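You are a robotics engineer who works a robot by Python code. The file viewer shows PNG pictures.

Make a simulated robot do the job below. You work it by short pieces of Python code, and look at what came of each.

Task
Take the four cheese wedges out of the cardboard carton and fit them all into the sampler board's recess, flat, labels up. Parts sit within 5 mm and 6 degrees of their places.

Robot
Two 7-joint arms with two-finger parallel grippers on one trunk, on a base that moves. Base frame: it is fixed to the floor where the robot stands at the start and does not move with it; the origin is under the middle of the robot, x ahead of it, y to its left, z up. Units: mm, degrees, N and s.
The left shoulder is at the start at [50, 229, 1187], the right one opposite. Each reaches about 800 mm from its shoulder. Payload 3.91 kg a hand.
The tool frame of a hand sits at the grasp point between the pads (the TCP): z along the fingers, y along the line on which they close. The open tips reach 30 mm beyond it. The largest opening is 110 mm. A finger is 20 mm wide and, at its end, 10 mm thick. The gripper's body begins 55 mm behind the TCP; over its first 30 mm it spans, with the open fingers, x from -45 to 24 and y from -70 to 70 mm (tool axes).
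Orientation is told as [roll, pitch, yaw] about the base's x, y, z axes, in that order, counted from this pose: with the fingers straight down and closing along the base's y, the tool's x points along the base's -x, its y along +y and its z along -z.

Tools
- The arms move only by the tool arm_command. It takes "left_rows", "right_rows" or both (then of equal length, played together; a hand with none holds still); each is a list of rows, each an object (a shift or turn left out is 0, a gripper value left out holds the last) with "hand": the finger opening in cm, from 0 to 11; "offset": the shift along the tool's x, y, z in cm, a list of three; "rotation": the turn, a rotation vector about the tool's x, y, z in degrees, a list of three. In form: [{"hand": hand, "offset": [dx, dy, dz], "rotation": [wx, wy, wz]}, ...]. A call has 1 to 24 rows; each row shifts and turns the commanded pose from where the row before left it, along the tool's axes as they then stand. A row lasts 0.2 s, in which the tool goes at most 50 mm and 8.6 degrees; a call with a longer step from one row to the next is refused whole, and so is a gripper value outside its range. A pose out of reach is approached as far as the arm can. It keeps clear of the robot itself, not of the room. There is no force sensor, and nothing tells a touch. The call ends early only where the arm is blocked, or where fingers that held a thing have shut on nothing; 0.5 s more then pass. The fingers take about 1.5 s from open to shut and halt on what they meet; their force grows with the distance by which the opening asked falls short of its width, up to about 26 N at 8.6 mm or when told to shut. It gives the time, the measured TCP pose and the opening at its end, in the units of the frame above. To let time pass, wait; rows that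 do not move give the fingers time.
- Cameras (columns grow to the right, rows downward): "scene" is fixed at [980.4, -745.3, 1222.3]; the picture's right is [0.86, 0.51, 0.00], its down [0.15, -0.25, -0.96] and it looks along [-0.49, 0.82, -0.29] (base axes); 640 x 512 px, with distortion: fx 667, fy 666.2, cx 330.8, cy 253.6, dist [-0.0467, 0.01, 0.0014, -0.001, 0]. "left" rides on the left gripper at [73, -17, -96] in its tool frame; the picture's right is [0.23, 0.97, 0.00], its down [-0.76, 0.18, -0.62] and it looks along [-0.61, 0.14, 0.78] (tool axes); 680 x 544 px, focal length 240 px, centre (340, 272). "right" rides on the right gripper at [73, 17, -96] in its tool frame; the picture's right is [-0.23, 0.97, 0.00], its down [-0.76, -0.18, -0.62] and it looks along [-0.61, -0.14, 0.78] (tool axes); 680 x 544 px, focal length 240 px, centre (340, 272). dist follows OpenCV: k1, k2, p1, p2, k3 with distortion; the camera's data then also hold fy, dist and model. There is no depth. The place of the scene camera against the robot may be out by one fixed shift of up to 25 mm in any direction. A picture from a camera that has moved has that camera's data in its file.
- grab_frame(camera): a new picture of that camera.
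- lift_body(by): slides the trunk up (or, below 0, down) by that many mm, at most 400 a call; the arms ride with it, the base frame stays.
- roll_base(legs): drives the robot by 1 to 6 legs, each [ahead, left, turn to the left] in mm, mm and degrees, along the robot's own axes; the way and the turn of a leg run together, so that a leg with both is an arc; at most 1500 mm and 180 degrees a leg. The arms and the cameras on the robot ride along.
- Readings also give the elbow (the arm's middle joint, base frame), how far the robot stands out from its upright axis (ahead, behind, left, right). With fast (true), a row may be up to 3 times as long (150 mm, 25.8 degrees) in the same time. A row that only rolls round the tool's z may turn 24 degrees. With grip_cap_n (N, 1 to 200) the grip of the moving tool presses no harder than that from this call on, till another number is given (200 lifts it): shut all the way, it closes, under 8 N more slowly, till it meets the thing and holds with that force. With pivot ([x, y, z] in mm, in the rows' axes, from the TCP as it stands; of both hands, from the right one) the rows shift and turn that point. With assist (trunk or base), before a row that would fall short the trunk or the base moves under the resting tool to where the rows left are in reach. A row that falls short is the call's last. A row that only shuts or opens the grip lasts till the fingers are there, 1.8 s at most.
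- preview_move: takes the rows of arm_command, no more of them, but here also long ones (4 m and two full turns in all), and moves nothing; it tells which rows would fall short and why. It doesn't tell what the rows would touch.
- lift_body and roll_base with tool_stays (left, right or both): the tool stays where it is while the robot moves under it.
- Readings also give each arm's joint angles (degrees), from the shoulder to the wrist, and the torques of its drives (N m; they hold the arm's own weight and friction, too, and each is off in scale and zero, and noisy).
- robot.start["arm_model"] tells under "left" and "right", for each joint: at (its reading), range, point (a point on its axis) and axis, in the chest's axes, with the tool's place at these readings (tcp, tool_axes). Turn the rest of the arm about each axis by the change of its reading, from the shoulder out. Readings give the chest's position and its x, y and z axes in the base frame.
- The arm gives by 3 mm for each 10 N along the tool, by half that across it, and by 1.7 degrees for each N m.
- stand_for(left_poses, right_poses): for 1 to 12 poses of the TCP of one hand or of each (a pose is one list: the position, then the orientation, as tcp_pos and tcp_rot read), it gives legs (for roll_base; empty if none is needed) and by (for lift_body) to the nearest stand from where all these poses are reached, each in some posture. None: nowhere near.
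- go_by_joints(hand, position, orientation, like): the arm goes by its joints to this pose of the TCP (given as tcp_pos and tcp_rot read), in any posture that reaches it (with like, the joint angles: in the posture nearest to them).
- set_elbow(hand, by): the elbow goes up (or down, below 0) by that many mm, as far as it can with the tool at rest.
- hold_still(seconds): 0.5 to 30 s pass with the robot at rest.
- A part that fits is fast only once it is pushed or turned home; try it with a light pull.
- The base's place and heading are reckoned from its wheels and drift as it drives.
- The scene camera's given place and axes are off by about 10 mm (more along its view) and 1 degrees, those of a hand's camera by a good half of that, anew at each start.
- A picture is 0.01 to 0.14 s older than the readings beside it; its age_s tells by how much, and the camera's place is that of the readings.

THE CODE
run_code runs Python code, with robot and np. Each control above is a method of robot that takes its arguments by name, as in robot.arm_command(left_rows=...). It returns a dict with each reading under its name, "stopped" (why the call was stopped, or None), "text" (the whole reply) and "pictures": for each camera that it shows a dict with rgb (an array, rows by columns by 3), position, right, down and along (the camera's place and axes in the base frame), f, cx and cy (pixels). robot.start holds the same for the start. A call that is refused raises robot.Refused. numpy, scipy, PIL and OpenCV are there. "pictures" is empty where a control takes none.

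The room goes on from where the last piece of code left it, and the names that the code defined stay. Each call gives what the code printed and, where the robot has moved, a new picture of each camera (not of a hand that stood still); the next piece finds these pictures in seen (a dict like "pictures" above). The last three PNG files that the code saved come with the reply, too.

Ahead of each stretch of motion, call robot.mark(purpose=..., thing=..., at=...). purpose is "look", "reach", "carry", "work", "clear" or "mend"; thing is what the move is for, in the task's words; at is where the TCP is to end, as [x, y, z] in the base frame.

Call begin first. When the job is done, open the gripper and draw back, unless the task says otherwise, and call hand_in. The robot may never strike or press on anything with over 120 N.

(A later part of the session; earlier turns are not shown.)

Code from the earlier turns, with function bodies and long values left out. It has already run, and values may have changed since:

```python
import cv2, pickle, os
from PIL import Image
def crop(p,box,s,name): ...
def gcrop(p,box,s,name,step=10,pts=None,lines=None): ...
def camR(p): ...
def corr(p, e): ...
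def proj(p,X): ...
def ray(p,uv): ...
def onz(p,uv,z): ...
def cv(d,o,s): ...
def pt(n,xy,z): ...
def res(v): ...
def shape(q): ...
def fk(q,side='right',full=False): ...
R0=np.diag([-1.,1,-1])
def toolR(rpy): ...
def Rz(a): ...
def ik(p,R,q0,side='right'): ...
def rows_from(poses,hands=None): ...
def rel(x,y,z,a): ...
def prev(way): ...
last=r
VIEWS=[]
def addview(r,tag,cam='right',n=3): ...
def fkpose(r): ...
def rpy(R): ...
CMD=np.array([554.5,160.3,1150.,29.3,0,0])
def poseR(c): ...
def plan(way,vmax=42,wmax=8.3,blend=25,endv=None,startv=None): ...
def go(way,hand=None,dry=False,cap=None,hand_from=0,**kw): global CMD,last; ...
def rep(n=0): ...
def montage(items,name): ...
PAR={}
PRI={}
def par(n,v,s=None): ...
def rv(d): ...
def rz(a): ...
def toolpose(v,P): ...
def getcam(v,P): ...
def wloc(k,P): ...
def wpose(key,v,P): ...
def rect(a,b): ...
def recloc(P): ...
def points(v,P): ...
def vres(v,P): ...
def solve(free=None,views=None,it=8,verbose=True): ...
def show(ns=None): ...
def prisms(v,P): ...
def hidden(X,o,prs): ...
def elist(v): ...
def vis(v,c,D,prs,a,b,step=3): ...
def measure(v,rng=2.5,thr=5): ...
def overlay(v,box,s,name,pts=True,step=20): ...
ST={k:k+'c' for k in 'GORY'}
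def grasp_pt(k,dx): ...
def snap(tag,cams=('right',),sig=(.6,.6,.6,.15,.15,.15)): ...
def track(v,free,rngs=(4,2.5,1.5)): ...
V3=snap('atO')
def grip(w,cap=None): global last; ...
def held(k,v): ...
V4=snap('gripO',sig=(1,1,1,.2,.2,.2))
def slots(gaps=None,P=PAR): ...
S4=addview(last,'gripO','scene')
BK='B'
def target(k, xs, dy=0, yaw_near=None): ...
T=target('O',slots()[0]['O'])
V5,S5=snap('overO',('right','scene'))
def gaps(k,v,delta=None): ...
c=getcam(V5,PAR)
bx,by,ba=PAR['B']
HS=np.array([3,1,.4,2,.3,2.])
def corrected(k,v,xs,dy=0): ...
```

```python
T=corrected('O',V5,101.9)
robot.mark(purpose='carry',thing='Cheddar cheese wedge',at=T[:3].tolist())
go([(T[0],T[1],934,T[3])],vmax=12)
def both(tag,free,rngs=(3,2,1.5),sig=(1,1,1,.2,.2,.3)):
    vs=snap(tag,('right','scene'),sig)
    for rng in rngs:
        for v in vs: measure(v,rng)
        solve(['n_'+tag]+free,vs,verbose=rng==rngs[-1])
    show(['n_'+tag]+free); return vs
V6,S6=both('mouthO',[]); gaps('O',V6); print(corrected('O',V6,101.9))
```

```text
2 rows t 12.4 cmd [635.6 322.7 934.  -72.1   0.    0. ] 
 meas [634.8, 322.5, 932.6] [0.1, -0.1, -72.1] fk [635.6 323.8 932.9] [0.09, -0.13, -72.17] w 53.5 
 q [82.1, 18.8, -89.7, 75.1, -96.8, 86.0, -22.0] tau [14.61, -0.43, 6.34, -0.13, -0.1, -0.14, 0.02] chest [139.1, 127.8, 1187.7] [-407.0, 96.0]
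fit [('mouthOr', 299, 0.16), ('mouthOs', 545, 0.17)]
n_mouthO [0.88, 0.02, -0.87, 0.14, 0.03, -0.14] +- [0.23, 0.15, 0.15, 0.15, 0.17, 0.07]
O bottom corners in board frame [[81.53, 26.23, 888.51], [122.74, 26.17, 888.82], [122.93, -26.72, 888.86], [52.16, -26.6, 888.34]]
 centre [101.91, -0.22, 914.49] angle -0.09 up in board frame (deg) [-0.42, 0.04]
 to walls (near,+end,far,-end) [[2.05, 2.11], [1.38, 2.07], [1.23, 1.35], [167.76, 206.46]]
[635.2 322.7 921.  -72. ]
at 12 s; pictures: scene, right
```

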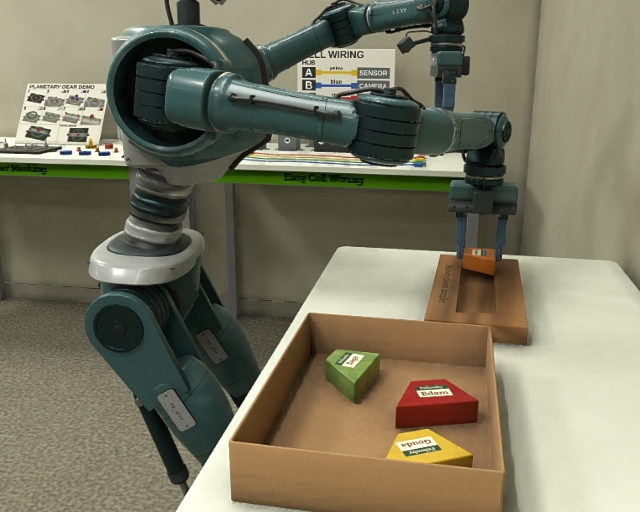

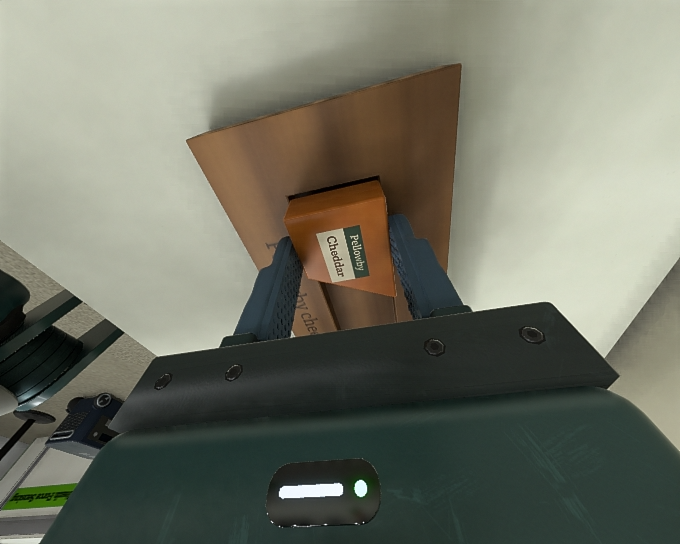

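```python
T=corrected('O',V6,101.9)
go([(T[0],T[1],T[2]-.5,T[3])],vmax=12)
par('Oh2',PAR['Oh'],HS); ST['O']='Oh2'
V7,S7=both('seatO',['Oh2']); gaps('O',V7)
overlay(S7,(440,215,530,300),11,'a.png',step=10,pts=False)
```

```text
3 rows t 13.4 cmd [635.2 322.7 920.5 -72.    0.    0. ] 
 meas [634.1, 322.3, 922.0] [0.1, -0.1, -72.1] fk [635.6 323.9 920.8] [0.06, -0.05, -72.24] w 53.5 
 q [81.0, 18.6, -90.2, 74.5, -97.5, 84.8, -22.2] tau [14.35, -0.46, 6.47, -0.05, -0.08, -0.12, -0.02] chest [139.1, 127.8, 1187.7] [-407.0, 96.0]
fit [('seatOr', 325, 0.21), ('seatOs', 544, 0.18)]
n_seatO [1.13, 0.15, 0.32, 0.14, -0.05, -0.16] +- [0.17, 0.12, 0.14, 0.14, 0.15, 0.06]
Oh2 [-5.59, -0.0, 180.01, -18.72, -0.03, 0.11] +- [0.17, 0.06, 0.17, 0.28, 0.26, 0.29]
O bottom corners in board frame [[81.62, 26.3, 876.17], [122.83, 26.22, 876.33], [123.0, -26.67, 876.39], [52.22, -26.52, 876.11]]
 centre [102.07, -0.15, 902.09] angle -0.12 up in board frame (deg) [-0.23, 0.06]
 to walls (near,+end,far,-end) [[1.98, 2.06], [1.32, 1.98], [1.28, 1.43], [167.83, 206.56]]
at 13 s; pictures: scene, right, a.png
```

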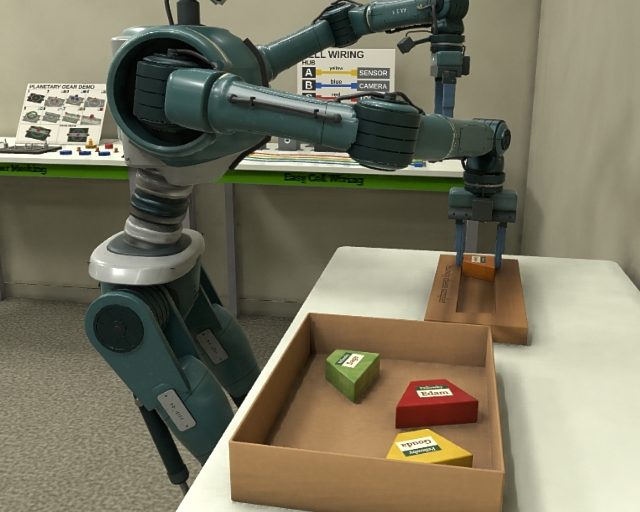

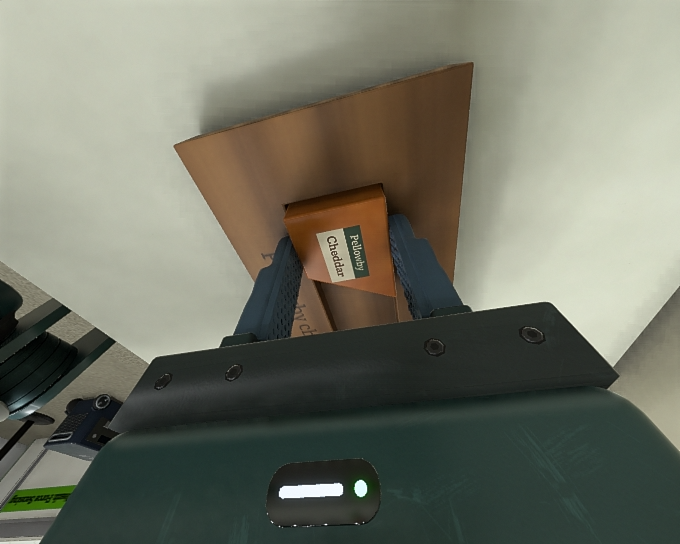

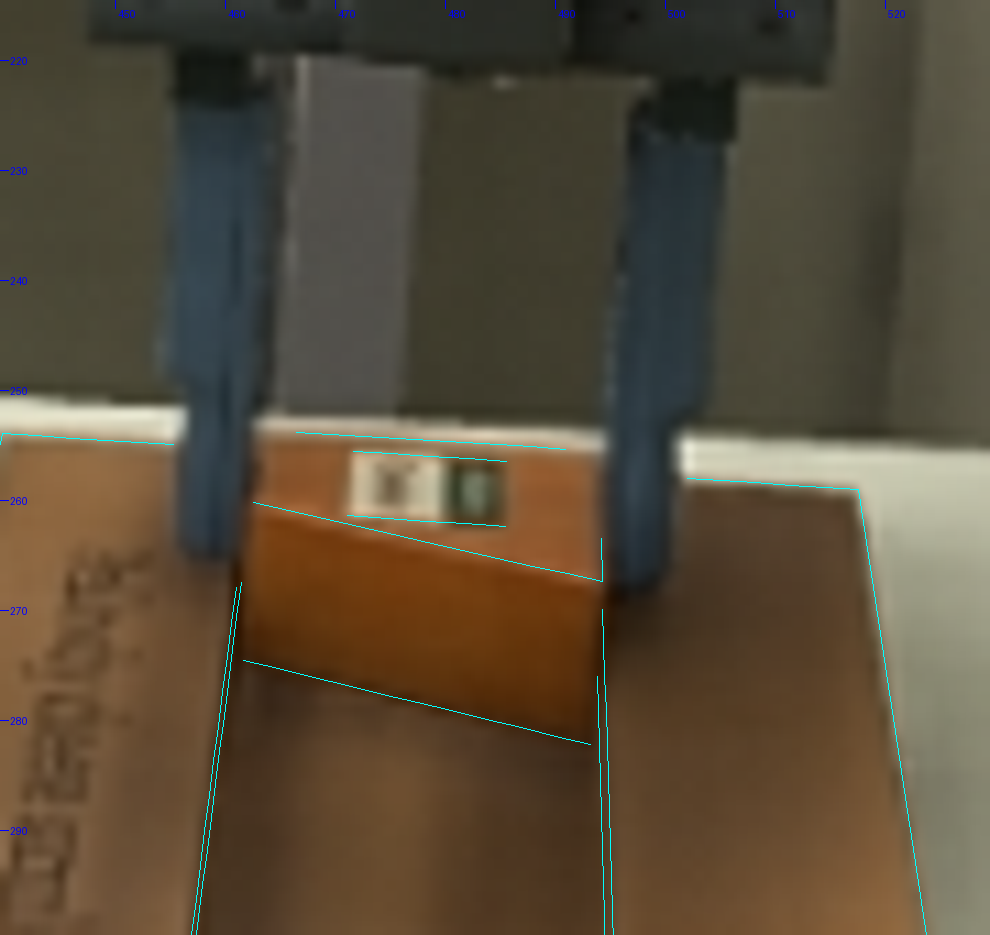

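```python
def placed(k,v):
    t,R=wpose(v['st'][k],v,PAR); par(k+'p',[t[0],t[1],np.degrees(np.arctan2(R[1,0],R[0,0])),0,0,0],[3,3,3,.3,.2,.2]); ST[k]=k+'p'
robot.mark(purpose='clear',thing='Cheddar cheese wedge',at=CMD[:3].tolist())
grip(68); placed('O',V7)
V8,S8=both('openO',['Op']); gaps('O',V8)
assert last['right_gripper_width']>64
g,a=grasp_pt('R',-2); print(g,a)
robot.mark(purpose='reach',thing='Edam cheese wedge',at=[g[0],g[1],908.5])
go([(CMD[0],CMD[1],985,CMD[3]),(g[0],g[1],990,a-180),(g[0],g[1],908.5,a-180)],blend=35,vmax=46,endv=.15)
V9,S9=both('atR',['Op']); gaps('O',V9)
def inhand(k,v):
    t,R=toolpose(v,PAR); R=R@R0; tw,Rw=wpose(v['st'][k],v,PAR); M=R.T@Rw; print(k,'in hand',(R.T@(tw-t)).round(2).tolist(),np.degrees(np.arctan2(M[1,0],M[0,0])).round(2))
inhand('R',V9)
```

```text
1 rows t 14.0 cmd [635.2 322.7 920.5 -72.    0.    0. ] 
 meas [634.1, 322.4, 922.0] [0.1, -0.1, -72.1] fk [636.1 323.8 920.7] [0.07, -0.07, -72.34] w 68.5 
 q [81.0, 18.6, -90.2, 74.4, -97.5, 84.8, -22.2] tau [14.22, -0.05, 5.96, -0.11, -0.1, -0.1, 0.02] chest [139.0, 127.8, 1187.7] [-407.0, 96.0]
None
fit [('openOr', 323, 0.21), ('openOs', 541, 0.18)]
n_openO [1.16, 0.22, 0.31, 0.16, -0.02, -0.18] +- [0.18, 0.11, 0.13, 0.13, 0.15, 0.06]
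Op [634.5, 327.97, 108.15, 0.04, -0.02, -0.03] +- [0.13, 0.15, 0.19, 0.2, 0.17, 0.18]
O bottom corners in board frame [[81.21, 26.43, 875.69], [122.42, 26.57, 875.66], [122.87, -26.32, 875.68], [52.1, -26.56, 875.72]]
 centre [101.92, 0.06, 901.49] angle 0.2 up in board frame (deg) [0.03, 0.02]
 to walls (near,+end,far,-end) [[1.71, 1.86], [1.44, 2.39], [1.39, 1.63], [167.71, 206.18]]
[ 744.4 -142.8] 38.89805297232544
15 rows t 17.5 cmd [ 744.4 -142.8  908.5 -141.1    0.     0. ] 
 meas [743.7, -143.8, 907.8] [-0.3, 0.1, -140.9] fk [ 743.8 -144.   906.6] [-0.27, -0.04, -141.05] w 68.5 
 q [73.8, 83.2, -87.9, 87.3, -91.0, 76.0, -5.5] tau [6.81, 4.29, 6.22, -0.33, -0.18, -0.19, 0.05] chest [138.2, 126.4, 1185.0] [-407.0, 96.0]
fit [('atRr', 401, 0.28), ('atRs', 435, 0.2)]
n_atR [0.25, -1.46, 0.05, 0.23, 0.01, 0.2] +- [0.04, 0.05, 0.04, 0.04, 0.07, 0.03]
Op [635.48, 334.55, 111.47, 0.2, -0.05, -0.04] +- [2.99, 1.98, 2.6, 0.29, 0.2, 0.2]
O bottom corners in board frame [[85.66, 22.22, 875.85], [126.79, 24.74, 875.81], [130.31, -28.02, 875.83], [59.67, -32.36, 875.91]]
 centre [107.87, -2.9, 901.65] angle 3.51 up in board frame (deg) [0.06, 0.02]
 to walls (near,+end,far,-end) [[3.54, 6.06], [-6.01, -2.0], [-4.41, -0.07], [174.06, 209.77]]
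R in hand [-2.68, -1.23, -18.63] 179.79
at 17 s; pictures: scene, right
```

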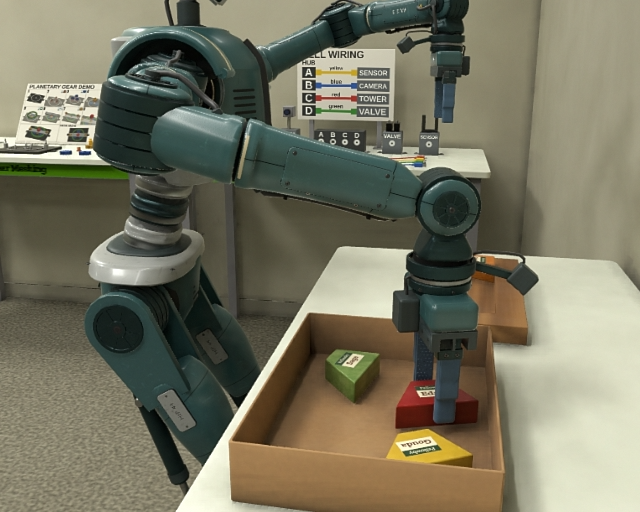

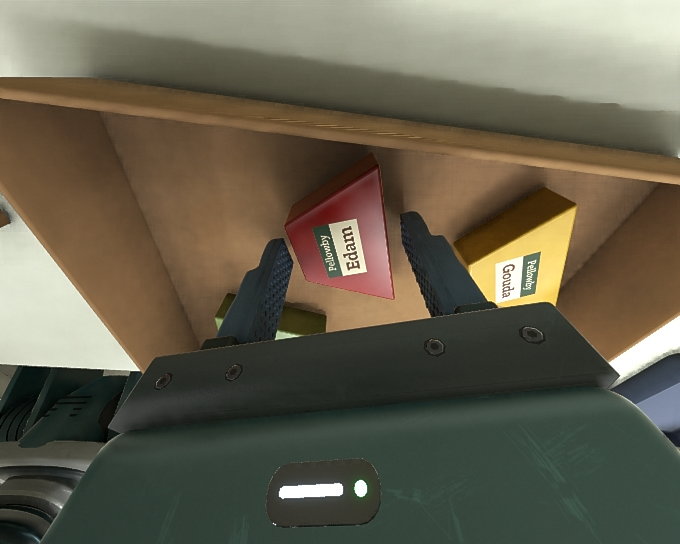

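```python
S9['edges']=[e for e in S9['edges'] if e[0][0] not in 'OBE']; PAR['Op'][:]=PRI['Op'][0]
grip(0,16); held('R',V9); PRI['Rh']=(PRI['Rh'][0],HS)
V10=snap('gripR',sig=(1,1,1,.2,.2,.3)); track(V10,['Rh'])
solve(); show(['eR','zb','ze','zf','H','W','B','E','Op','Rh','sl','sR','Yc','Gc']); print(slots()[:2]); gaps('O',V8)
T=target('R',slots()[0]['R'],yaw_near=-252); print(T)
go([(CMD[0],CMD[1],990,CMD[3]),(T[0]+5,T[1]-20,985,T[3]),(T[0],T[1],951,T[3])],blend=30,vmax=46,dry=True)
```

```text
1 rows t 18.4 cmd [ 744.4 -142.8  908.5 -141.1    0.     0. ] 
 meas [743.7, -143.8, 907.6] [-0.3, 0.2, -140.9] fk [ 743.7 -144.2  906.8] [-0.26, 0.06, -141.05] w 53.4 
 q [73.8, 83.3, -87.9, 87.4, -91.0, 75.9, -5.5] tau [7.17, 3.75, 6.28, -0.62, -0.1, -0.09, 0.03] chest [138.2, 126.4, 1185.0] [-407.0, 96.0]
None
fit [('gripRr', 450, 0.3)]
n_gripR [0.05, -1.52, -0.07, 0.23, -0.01, 0.14] +- [0.05, 0.15, 0.05, 0.06, 0.06, 0.03]
Rh [-1.13, -0.38, 179.83, -20.23, -0.16, -0.86] +- [0.17, 0.06, 0.14, 0.29, 0.27, 0.29]
fit [('starts', 733, 0.17), ('startl', 597, 0.25), ('startr', 172, 0.24), ('arriver', 933, 0.23), ('hoverOr', 631, 0.2), ('hoverOs', 6, 1.08), ('atOr', 631, 0.15), ('gripOr', 612, 0.2), ('gripOs', 524, 0.19), ('overOr', 285, 0.17), ('overOs', 558, 0.18), ('mouthOr', 299, 0.15), ('mouthOs', 545, 0.18), ('seatOr', 325, 0.18), ('seatOs', 544, 0.18), ('openOr', 323, 0.17), ('openOs', 541, 0.17), ('atRr', 401, 0.24), ('atRs', 387, 0.19), ('gripRr', 450, 0.21)]
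eR [-2.56, -1.34, -0.75, -0.28, 0.39, -0.48] +- [0.21, 0.31, 0.42, 0.07, 0.07, 0.06]
zb [886.76] +- [0.51]
ze [875.57] +- [0.55]
zf [864.38] +- [0.51]
H [25.77] +- [0.08]
W [52.92] +- [0.08]
B [665.5, 231.13, 108.05] +- [0.34, 0.34, 0.06]
E [-128.71, 124.65, 124.43, -118.14, 0.06, 56.05] +- [0.67, 0.21, 0.2, 0.69, 0.11, 0.2]
Op [634.06, 327.93, 108.31, 0.07, 0.0, -0.01] +- [0.41, 0.42, 0.2, 0.23, 0.18, 0.18]
Rh [-1.27, -0.37, 179.92, -19.9, -0.15, -0.97] +- [0.25, 0.13, 0.15, 0.51, 0.27, 0.3]
sl [9.36, 41.79, 18.81, 29.35, 0.26] +- [0.51, 0.28, 0.16, 0.17, 0.12]
sR [39.13] +- [0.17]
Yc [778.52, -244.45, 48.8] +- [0.38, 0.39, 0.12]
Gc [628.56, -114.86, 97.38] +- [0.3, 0.36, 0.12]
({'G': np.float64(-100.72584256548132), 'Y': np.float64(-25.241050175750352), 'R': np.float64(30.595029316138465), 'O': np.float64(101.9589565287277)}, np.float64(8.922762021248388))
O bottom corners in board frame [[80.99, 26.27, 875.64], [122.32, 26.46, 875.64], [122.83, -26.46, 875.65], [51.89, -26.8, 875.65]]
 centre [101.78, -0.1, 901.42] angle 0.27 up in board frame (deg) [-0.0, 0.01]
 to walls (near,+end,far,-end) [[1.63, 1.82], [1.61, 2.32], [1.16, 1.5], [167.3, 205.73]]
[ 655.2  261.3  921.2 -251.9]
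17 rows
[[ 744.4 -142.8  908.5 -141.1]
 [ 744.4 -142.8  936.  -141.1]
 [ 743.5 -138.5  978.4 -142.3]
 [ 737.4 -110.9  989.6 -150.3]
 [ 731.3  -83.   989.2 -158.4]
 [ 725.2  -55.1  988.9 -166.4]
 [ 719.1  -27.3  988.5 -174.4]
 [ 713.     0.6  988.1 -182.5]
 [ 706.9   28.5  987.8 -190.5]
 [ 700.8   56.3  987.4 -198.5]
 [ 694.7   84.2  987.  -206.6]
 [ 688.6  112.1  986.7 -214.6]
 [ 682.4  139.9  986.3 -222.6]
 [ 676.3  167.8  986.  -230.7]
 [ 670.2  195.6  985.6 -238.7]
 [ 664.   224.   984.4 -246.7]
 [ 657.9  250.7  968.9 -251.9]
 [ 655.2  261.3  951.  -251.9]]
every row is in reach
at 18 s; pictures: scene, right
```

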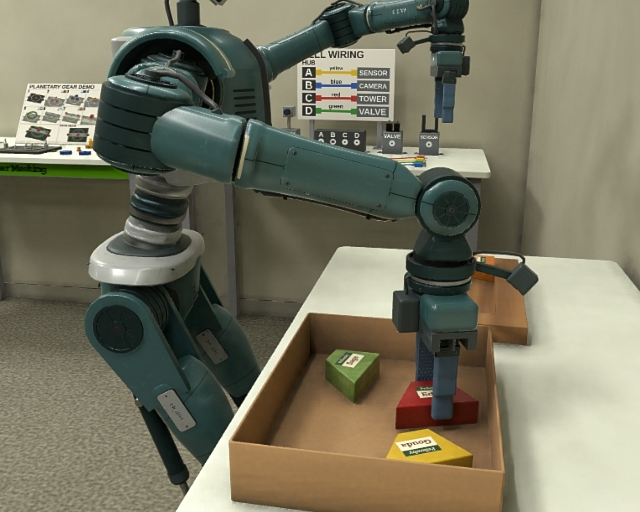

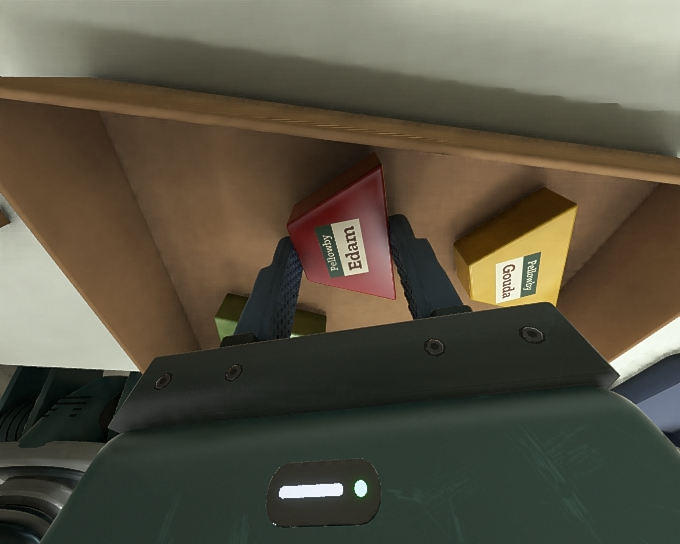

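```python
def newheld(k,suffix):
    # older views keep their own in-hand pose
    n=k+'h'+suffix; PAR[n]=PAR[k+'h'].copy(); PRI[n]=(PRI[k+'h'][0].copy(),HS)
    for v in VIEWS:
        if v['st'][k]==k+'h': v['st'][k]=n
robot.mark(purpose='carry',thing='Edam cheese wedge',at=T[:3].tolist())
go([(CMD[0],CMD[1],990,CMD[3]),(T[0]+5,T[1]-20,985,T[3]),(T[0],T[1],953,T[3])],blend=30,vmax=46,endv=.15)
newheld('R','0')
V11,S11=both('overR',['Rh']); solve(); show(['eR','B','E','Op','Rh','n_overR']); gaps('R',V11); gaps('O',V11); print(slots()[:2])
overlay(V11,(160,0,560,340),3.3,'a.png',pts=False);overlay(S11,(440,215,530,300),10,'b.png',step=10,pts=False)
```

```text
17 rows t 22.4 cmd [ 655.2  261.3  953.  -251.9    0.     0. ] 
 meas [653.5, 263.3, 953.5] [0.0, 0.0, 108.4] fk [655.2 263.8 955. ] [-0.05, 0.05, 108.45] w 53.4 
 q [82.9, 29.9, -87.5, 84.6, -96.1, 88.4, 155.5] tau [13.95, 1.04, 6.95, 0.26, -0.09, -0.08, -0.01] chest [139.5, 127.3, 1189.2] [-407.0, 96.0]
fit [('overRr', 335, 0.18), ('overRs', 454, 0.17)]
n_overR [-0.09, 0.78, 0.74, -0.0, 0.09, 0.46] +- [0.21, 0.48, 0.19, 0.14, 0.14, 0.05]
Rh [-2.61, -0.1, 180.09, -18.3, 0.06, -0.27] +- [0.13, 0.05, 0.14, 0.19, 0.25, 0.21]
fit [('starts', 733, 0.17), ('startl', 597, 0.25), ('startr', 172, 0.24), ('arriver', 933, 0.23), ('hoverOr', 631, 0.19), ('hoverOs', 6, 1.09), ('atOr', 631, 0.15), ('gripOr', 612, 0.2), ('gripOs', 524, 0.18), ('overOr', 285, 0.17), ('overOs', 558, 0.17), ('mouthOr', 299, 0.15), ('mouthOs', 545, 0.17), ('seatOr', 325, 0.19), ('seatOs', 544, 0.17), ('openOr', 323, 0.17), ('openOs', 541, 0.17), ('atRr', 401, 0.24), ('atRs', 387, 0.19), ('gripRr', 450, 0.24), ('overRr', 335, 0.15), ('overRs', 454, 0.18)]
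eR [-2.58, -1.31, -0.62, -0.27, 0.4, -0.49] +- [0.2, 0.3, 0.4, 0.07, 0.06, 0.06]
B [665.53, 231.02, 108.03] +- [0.32, 0.33, 0.06]
E [-128.62, 124.62, 124.4, -118.2, 0.14, 55.91] +- [0.63, 0.2, 0.2, 0.64, 0.08, 0.13]
Op [634.12, 327.79, 108.28, 0.06, -0.01, -0.0] +- [0.38, 0.39, 0.2, 0.22, 0.17, 0.18]
Rh [-2.56, -0.11, 180.08, -18.39, 0.07, -0.21] +- [0.22, 0.12, 0.15, 0.46, 0.25, 0.23]
n_overR [-0.15, 0.62, 0.64, 0.01, 0.04, 0.41] +- [0.42, 0.61, 0.32, 0.15, 0.15, 0.09]
R bottom corners in board frame [[50.06, -25.95, 909.53], [10.82, -26.35, 909.37], [-8.59, 26.38, 909.38], [78.88, 27.27, 909.74]]
 centre [30.06, 0.26, 935.25] angle 0.58 up in board frame (deg) [-0.23, -0.1]
 to walls (near,+end,far,-end) [[0.82, 1.71], [45.74, 74.35], [1.46, 1.86], [117.68, 127.1]]
 to O [1.95, 2.3]
O bottom corners in board frame [[80.96, 26.28, 875.53], [122.27, 26.46, 875.52], [122.76, -26.46, 875.52], [51.83, -26.77, 875.54]]
 centre [101.74, -0.09, 901.28] angle 0.25 up in board frame (deg) [0.01, -0.0]
 to walls (near,+end,far,-end) [[1.63, 1.81], [1.64, 2.34], [1.04, 1.35], [167.35, 205.7]]
({'G': np.float64(-100.70979423630146), 'Y': np.float64(-25.307235805728283), 'R': np.float64(30.595237714922636), 'O': np.float64(101.97722663500953)}, np.float64(8.739090961837633))
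at 22 s; pictures: scene, right, a.png, b.png
```

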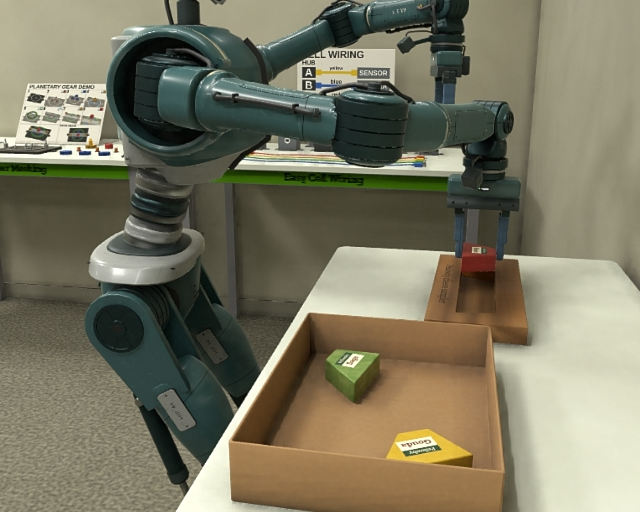

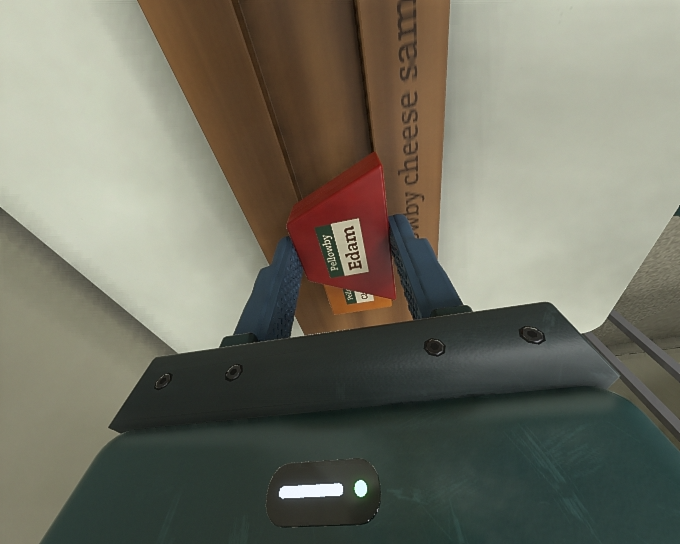

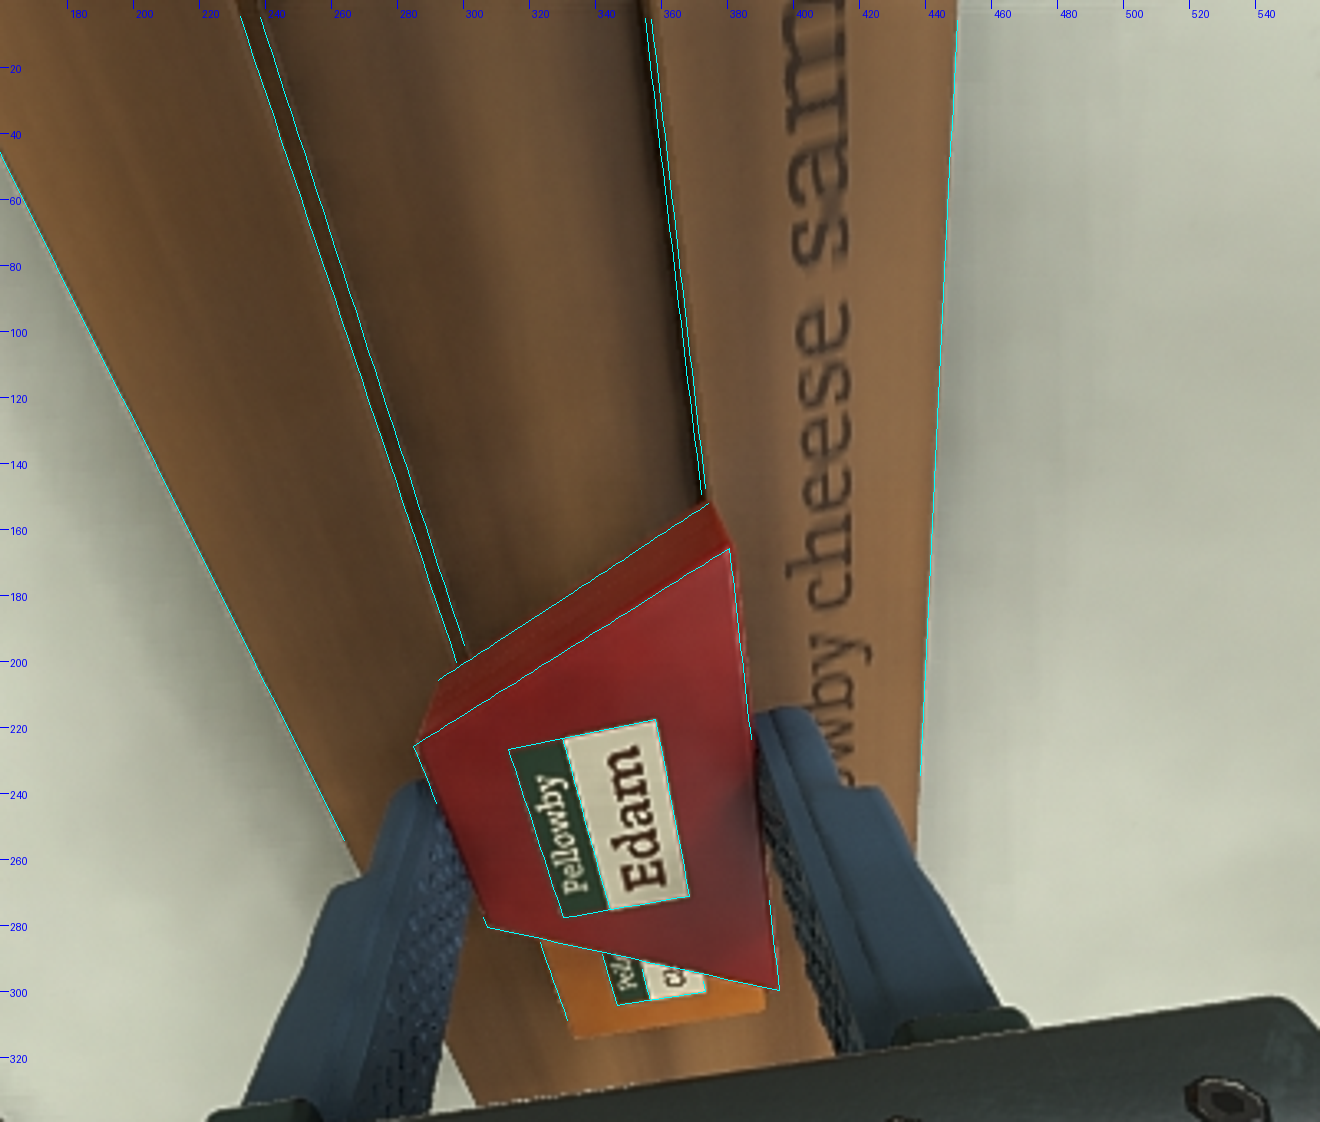

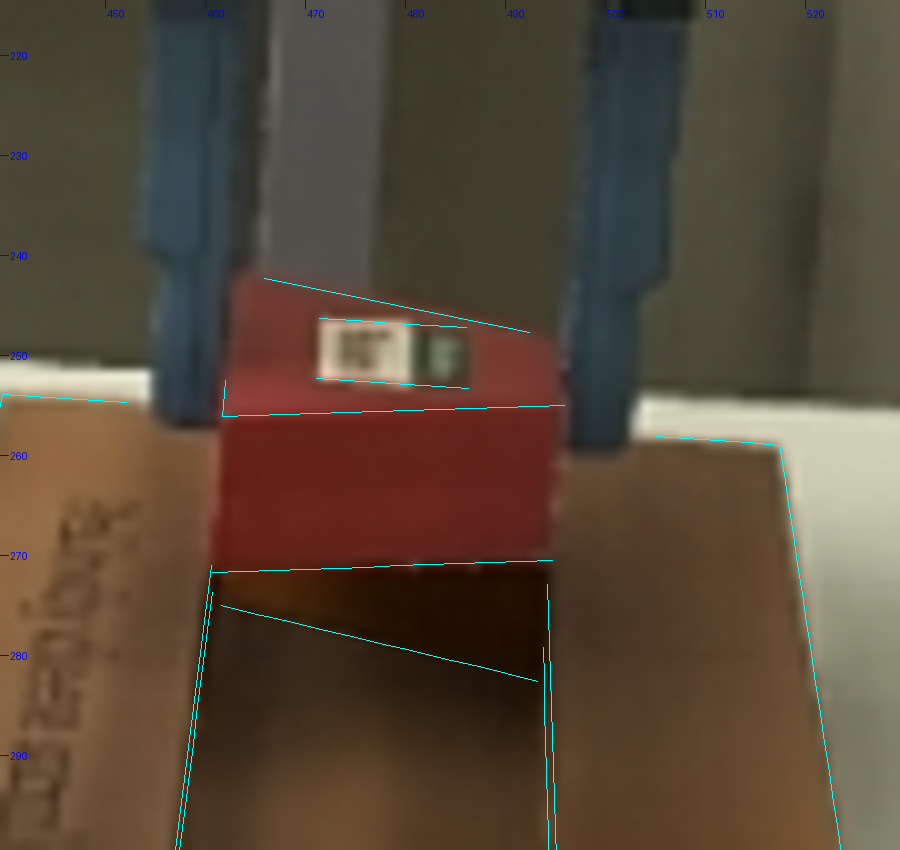

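```python
T=corrected('R',V11,30.2); print(T)
go([(T[0],T[1],933,T[3])],vmax=14)
V12,S12=both('mouthR',[]); gaps('R',V12); print(corrected('R',V12,30.5))
```

```text
[ 655.3  261.5  919.  -252.5]
3 rows t 23.4 cmd [ 655.3  261.5  933.  -252.5    0.     0. ] 
 meas [654.8, 262.5, 934.3] [0.0, -0.1, 107.4] fk [656.5 263.3 935.2] [-0.01, 0.01, 107.4] w 53.4 
 q [81.0, 29.7, -88.2, 83.7, -97.5, 86.5, 156.0] tau [13.81, 0.84, 6.6, 0.57, -0.11, -0.08, 0.04] chest [139.5, 127.3, 1189.2] [-407.0, 96.0]
fit [('mouthRr', 330, 0.16), ('mouthRs', 442, 0.18)]
n_mouthR [0.97, 0.3, 0.65, -0.11, -0.06, 0.11] +- [0.24, 0.65, 0.18, 0.15, 0.12, 0.05]
R bottom corners in board frame [[49.04, -27.36, 889.52], [9.8, -27.16, 889.46], [-8.81, 25.86, 889.47], [78.67, 25.41, 889.61]]
 centre [29.51, -0.82, 915.26] angle -0.29 up in board frame (deg) [-0.09, -0.04]
 to walls (near,+end,far,-end) [[2.23, 2.68], [45.94, 75.36], [0.45, 0.65], [117.38, 125.95]]
 to O [1.59, 2.16]
[ 654.1  262.1  919.  -252.2]
at 23 s; pictures: scene, right
```

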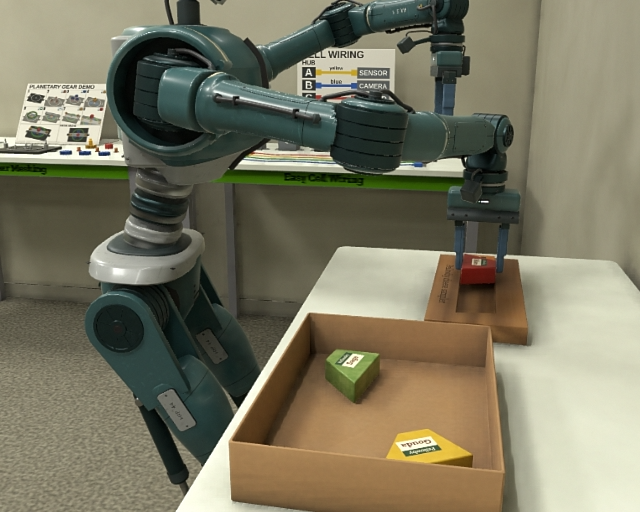

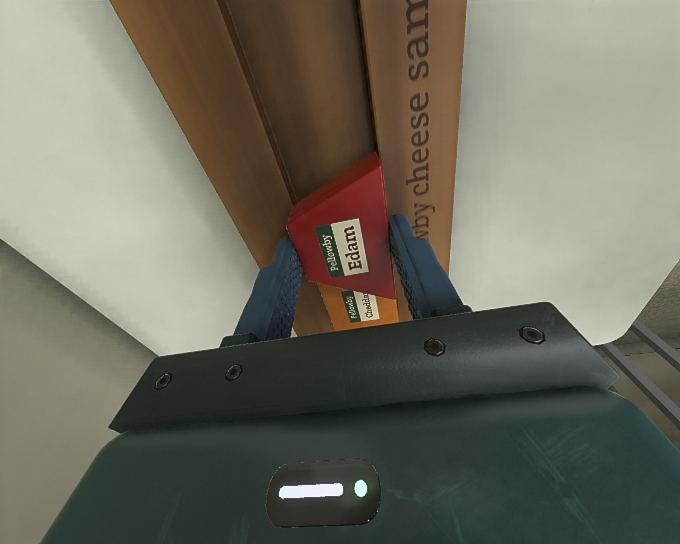

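```python
def steps(way,hand=None):
    global CMD,last
    Q=[CMD.copy()]+[np.r_[w,CMD[len(w):]].astype(float) for w in way]
    last=robot.arm_command(right_rows=rows_from([(q[:3],poseR(q)) for q in Q],[hand]*len(way))); CMD=Q[-1]
    if last['stopped']: print('STOPPED',last['text'])
    rep(len(way))
T=corrected('R',V12,30.3); z0=CMD[2]
steps([(T[0],T[1],z0-1.5,T[3]),(T[0],T[1],z0-6,T[3]),(T[0],T[1],z0-11,T[3]),(T[0],T[1],T[2]-.7,T[3])])
newheld('R','1')
V13,S13=both('seatR',['Rh']); gaps('R',V13)
overlay(V13,(200,80,480,340),4,'a.png',pts=False);overlay(S13,(440,225,530,310),10,'b.png',step=10,pts=False)
```

```text
4 rows t 24.4 cmd [ 654.2  261.9  918.3 -252.2    0.     0. ] 
 meas [654.2, 263.2, 919.5] [-0.2, 0.1, 108.0] fk [655.3 263.4 921.3] [-0.13, 0.02, 107.77] w 53.4 
 q [79.7, 29.5, -88.8, 83.4, -98.6, 85.1, 155.7] tau [11.92, 0.69, 5.07, 0.44, 0.13, -0.2, 0.03] chest [139.4, 127.3, 1189.3] [-407.0, 96.0]
fit [('seatRr', 338, 0.18), ('seatRs', 442, 0.17)]
n_seatR [0.82, -0.01, 1.86, -0.17, -0.15, 0.31] +- [0.13, 0.32, 0.16, 0.14, 0.11, 0.07]
Rh [-2.76, -0.07, 180.2, -18.13, 0.07, -0.27] +- [0.12, 0.05, 0.14, 0.18, 0.26, 0.27]
R bottom corners in board frame [[49.57, -25.98, 876.28], [10.33, -26.19, 876.23], [-8.83, 26.63, 876.2], [78.64, 27.1, 876.29]]
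 centre [29.78, 0.38, 902.0] angle 0.31 up in board frame (deg) [-0.06, 0.02]
 to walls (near,+end,far,-end) [[0.99, 1.46], [45.97, 74.83], [1.62, 1.83], [117.49, 126.65]]
 to O [2.36, 2.43]
at 24 s; pictures: scene, right, a.png, b.png
```

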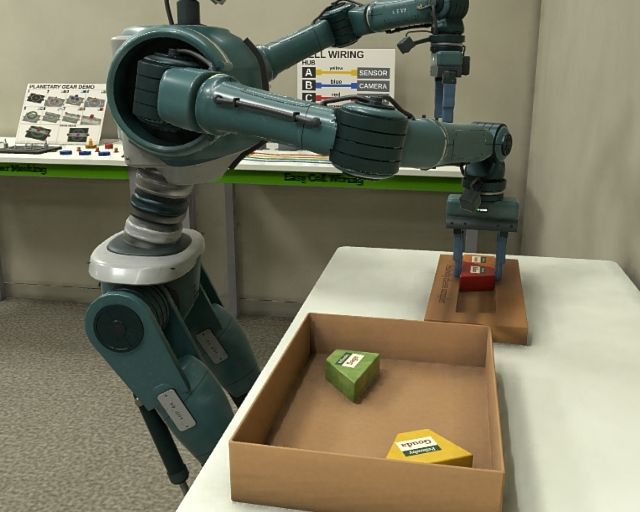

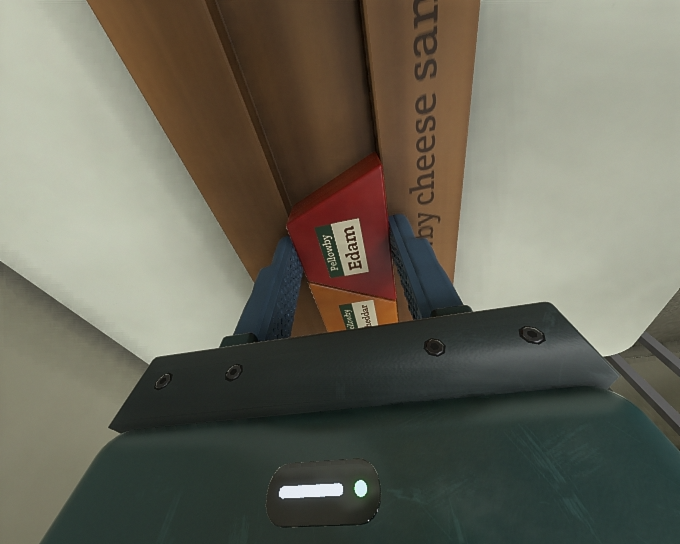

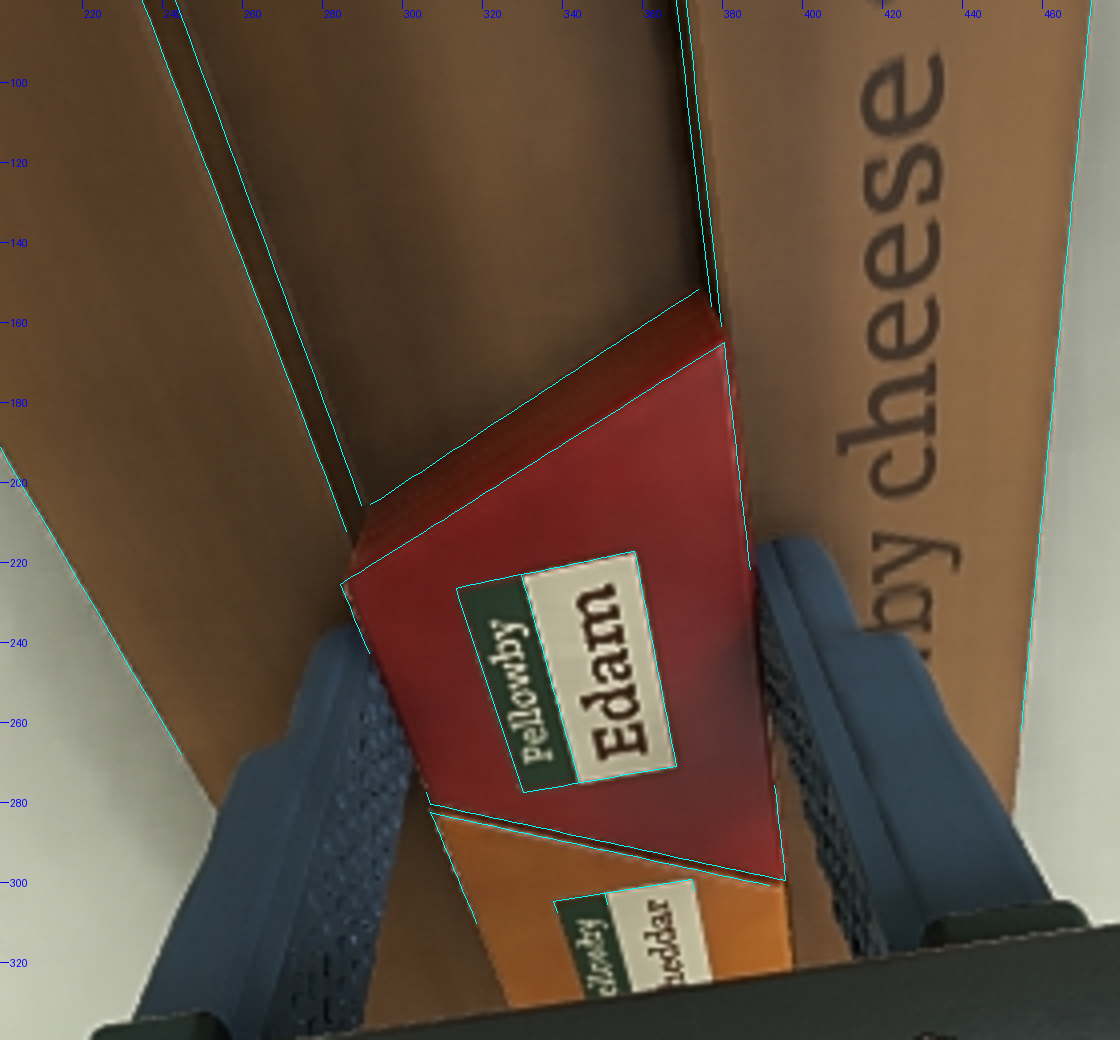

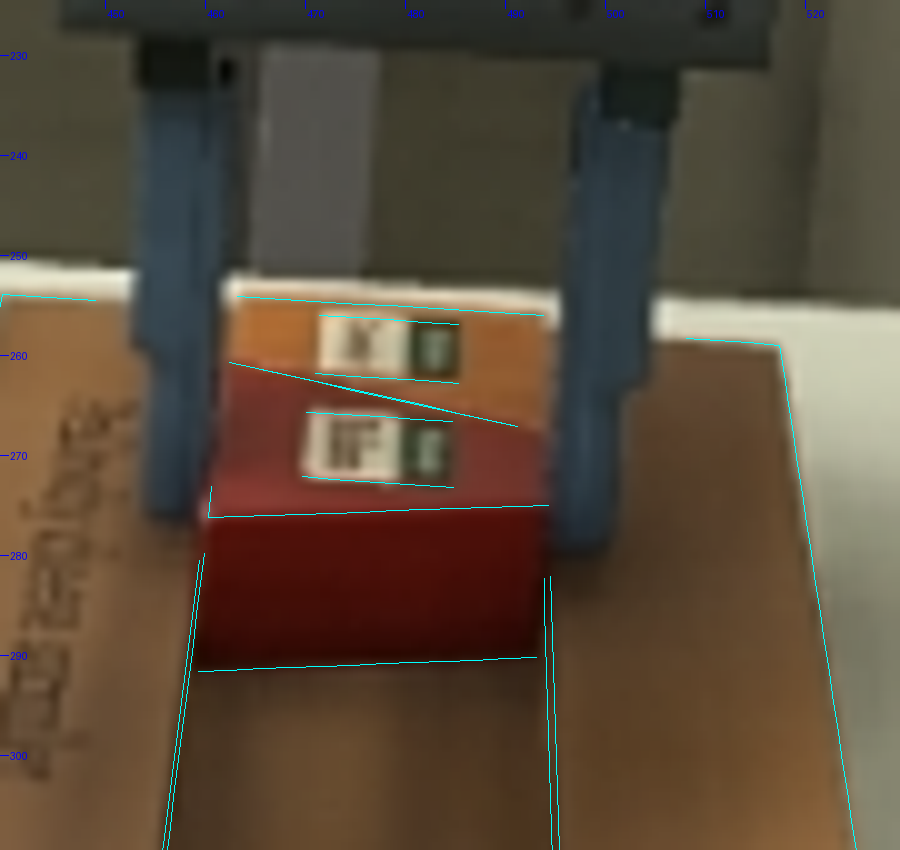

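```python
d=rz(PAR['B'][2])@[2.7,0,0]
robot.mark(purpose='carry',thing='Edam cheese wedge',at=[CMD[0]+d[0],CMD[1]+d[1],CMD[2]+1])
steps([(CMD[0]+d[0],CMD[1]+d[1],CMD[2]+1.1,CMD[3]-.15)])
def newplaced(k,suffix):
    n=k+'p'+suffix; PAR[n]=PAR[k+'p'].copy(); PRI[n]=(PRI[k+'p'][0].copy(),PRI[k+'p'][1].copy())
    for v in VIEWS:
        if v['st'][k]==k+'p': v['st'][k]=n
    par(k+'p',np.r_[PAR[n][:3],0,0,0],[1.5,1.5,1,.3,.2,.2])
newplaced('O','0')
V14,S14=both('snugR',['Op']); gaps('R',V14); gaps('O',V14)
gcrop(V14['pic'],(260,190,440,340),6,'a.png')
```

```text
1 rows t 25.1 cmd [ 653.3  264.5  919.4 -252.3    0.     0. ] 
 meas [654.1, 264.3, 920.0] [-0.2, 0.1, 108.0] fk [654.  265.3 922.1] [-0.17, 0.04, 107.97] w 53.4 
 q [79.8, 29.2, -88.8, 83.4, -98.6, 85.2, 155.8] tau [13.32, -0.56, 6.29, 0.11, 0.16, -0.15, 0.02] chest [139.4, 127.2, 1189.2] [-407.0, 96.0]
fit [('snugRr', 332, 0.17), ('snugRs', 442, 0.17)]
n_snugR [0.78, -1.26, 0.86, -0.15, -0.1, 0.38] +- [0.26, 0.6, 0.18, 0.14, 0.12, 0.09]
Op [634.58, 328.41, 108.31, 0.03, 0.0, -0.01] +- [0.49, 0.65, 0.64, 0.29, 0.2, 0.2]
R bottom corners in board frame [[51.09, -25.55, 876.37], [11.84, -25.71, 876.3], [-7.25, 27.14, 876.29], [80.23, 27.5, 876.44]]
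 centre [31.31, 0.83, 902.1] angle 0.24 up in board frame (deg) [-0.1, -0.02]
 to walls (near,+end,far,-end) [[0.59, 0.95], [44.39, 73.32], [2.11, 2.27], [119.14, 128.23]]
 to O [1.93, 1.97]
O bottom corners in board frame [[81.4, 25.64, 875.49], [122.71, 25.84, 875.49], [123.22, -27.09, 875.5], [52.3, -27.43, 875.5]]
 centre [102.18, -0.72, 901.24] angle 0.27 up in board frame (deg) [-0.0, 0.01]
 to walls (near,+end,far,-end) [[2.26, 2.45], [1.18, 1.9], [0.39, 0.73], [167.69, 206.02]]
at 25 s; pictures: scene, a.png
```

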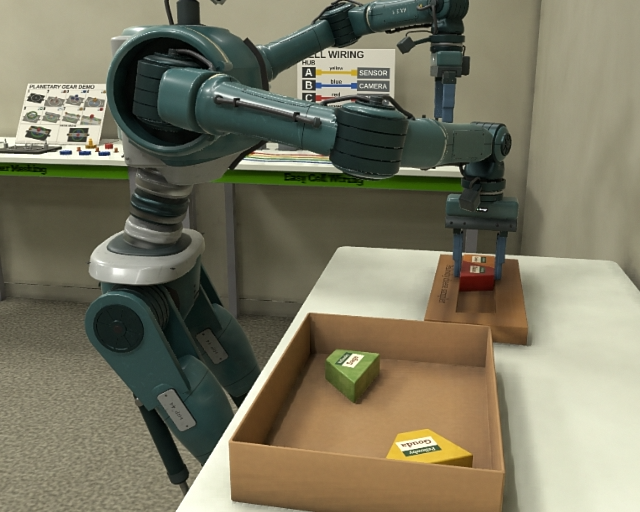

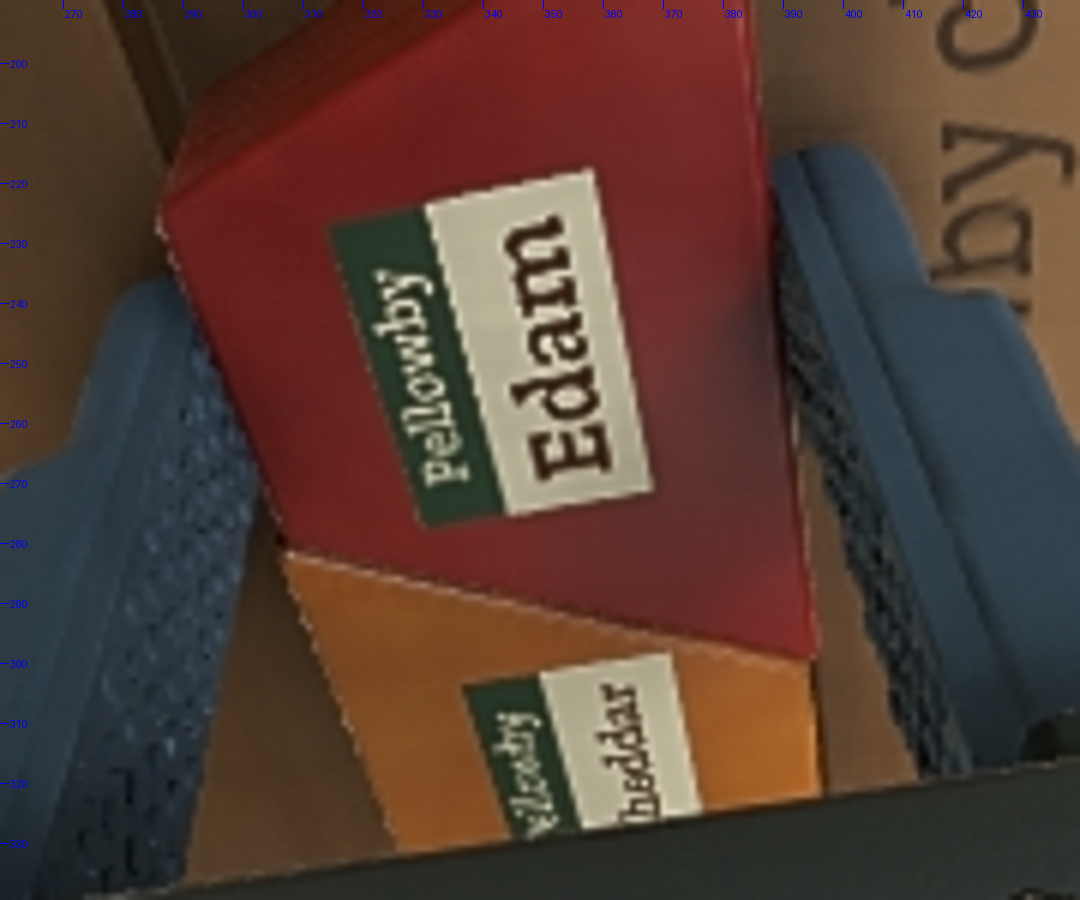

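```python
def ortho(v,z,x0,x1,y0,y1,res=.2):
    bx,by,ba=PAR[BK]; xs=np.arange(x0,x1,res);ys=np.arange(y1,y0,-res); X,Y=np.meshgrid(xs,ys)
    W=np.c_[X.ravel(),Y.ravel(),np.zeros(X.size)]@rz(ba).T+[bx,by,z]; u=proj(getcam(v,PAR),W).astype(np.float32)
    return cv2.remap(v['pic']['rgb'],u[:,0].reshape(X.shape),u[:,1].reshape(X.shape),cv2.INTER_CUBIC)
def shift(va,vb,z,x0,x1,y0,y1,m=4):
    f=lambda I:(lambda g:g-cv2.GaussianBlur(g,(0,0),25))(I.mean(2).astype(np.float32))
    A=f(ortho(va,z,x0-m,x1+m,y0-m,y1+m,.1))[m*10:-m*10,m*10:-m*10];B=f(ortho(vb,z,x0-m,x1+m,y0-m,y1+m,.1))
    r=cv2.matchTemplate(B,A,cv2.TM_CCOEFF_NORMED); _,q,_,l=cv2.minMaxLoc(r); return round(l[0]*.1-m,2),round(m-l[1]*.1,2),round(q,2)
zb=PAR['zb'][0]; zl=PAR['ze'][0]+PAR['H'][0]+PAR['lz'][0]+.5
for v in(V11,V12,V14): print(v['tag'],'text',shift(V13,v,zb,-55,-5,38,60),'O label',shift(V13,v,zl,72,95,-14,14,2))
Image.fromarray(np.vstack([ortho(v,zl-.8,-20,130,-40,40,.16) for v in(V13,V14)])).save('a.png')
```

```text
overR text (0.2, -0.1, 0.92) O label (-1.4, -0.3, 0.14)
mouthR text (0.1, 0.0, 0.97) O label (0.0, 0.0, 0.7)
snugR text (-0.1, 0.0, 0.93) O label (0.4, -0.5, 0.96)
at 25 s; pictures: a.png
```

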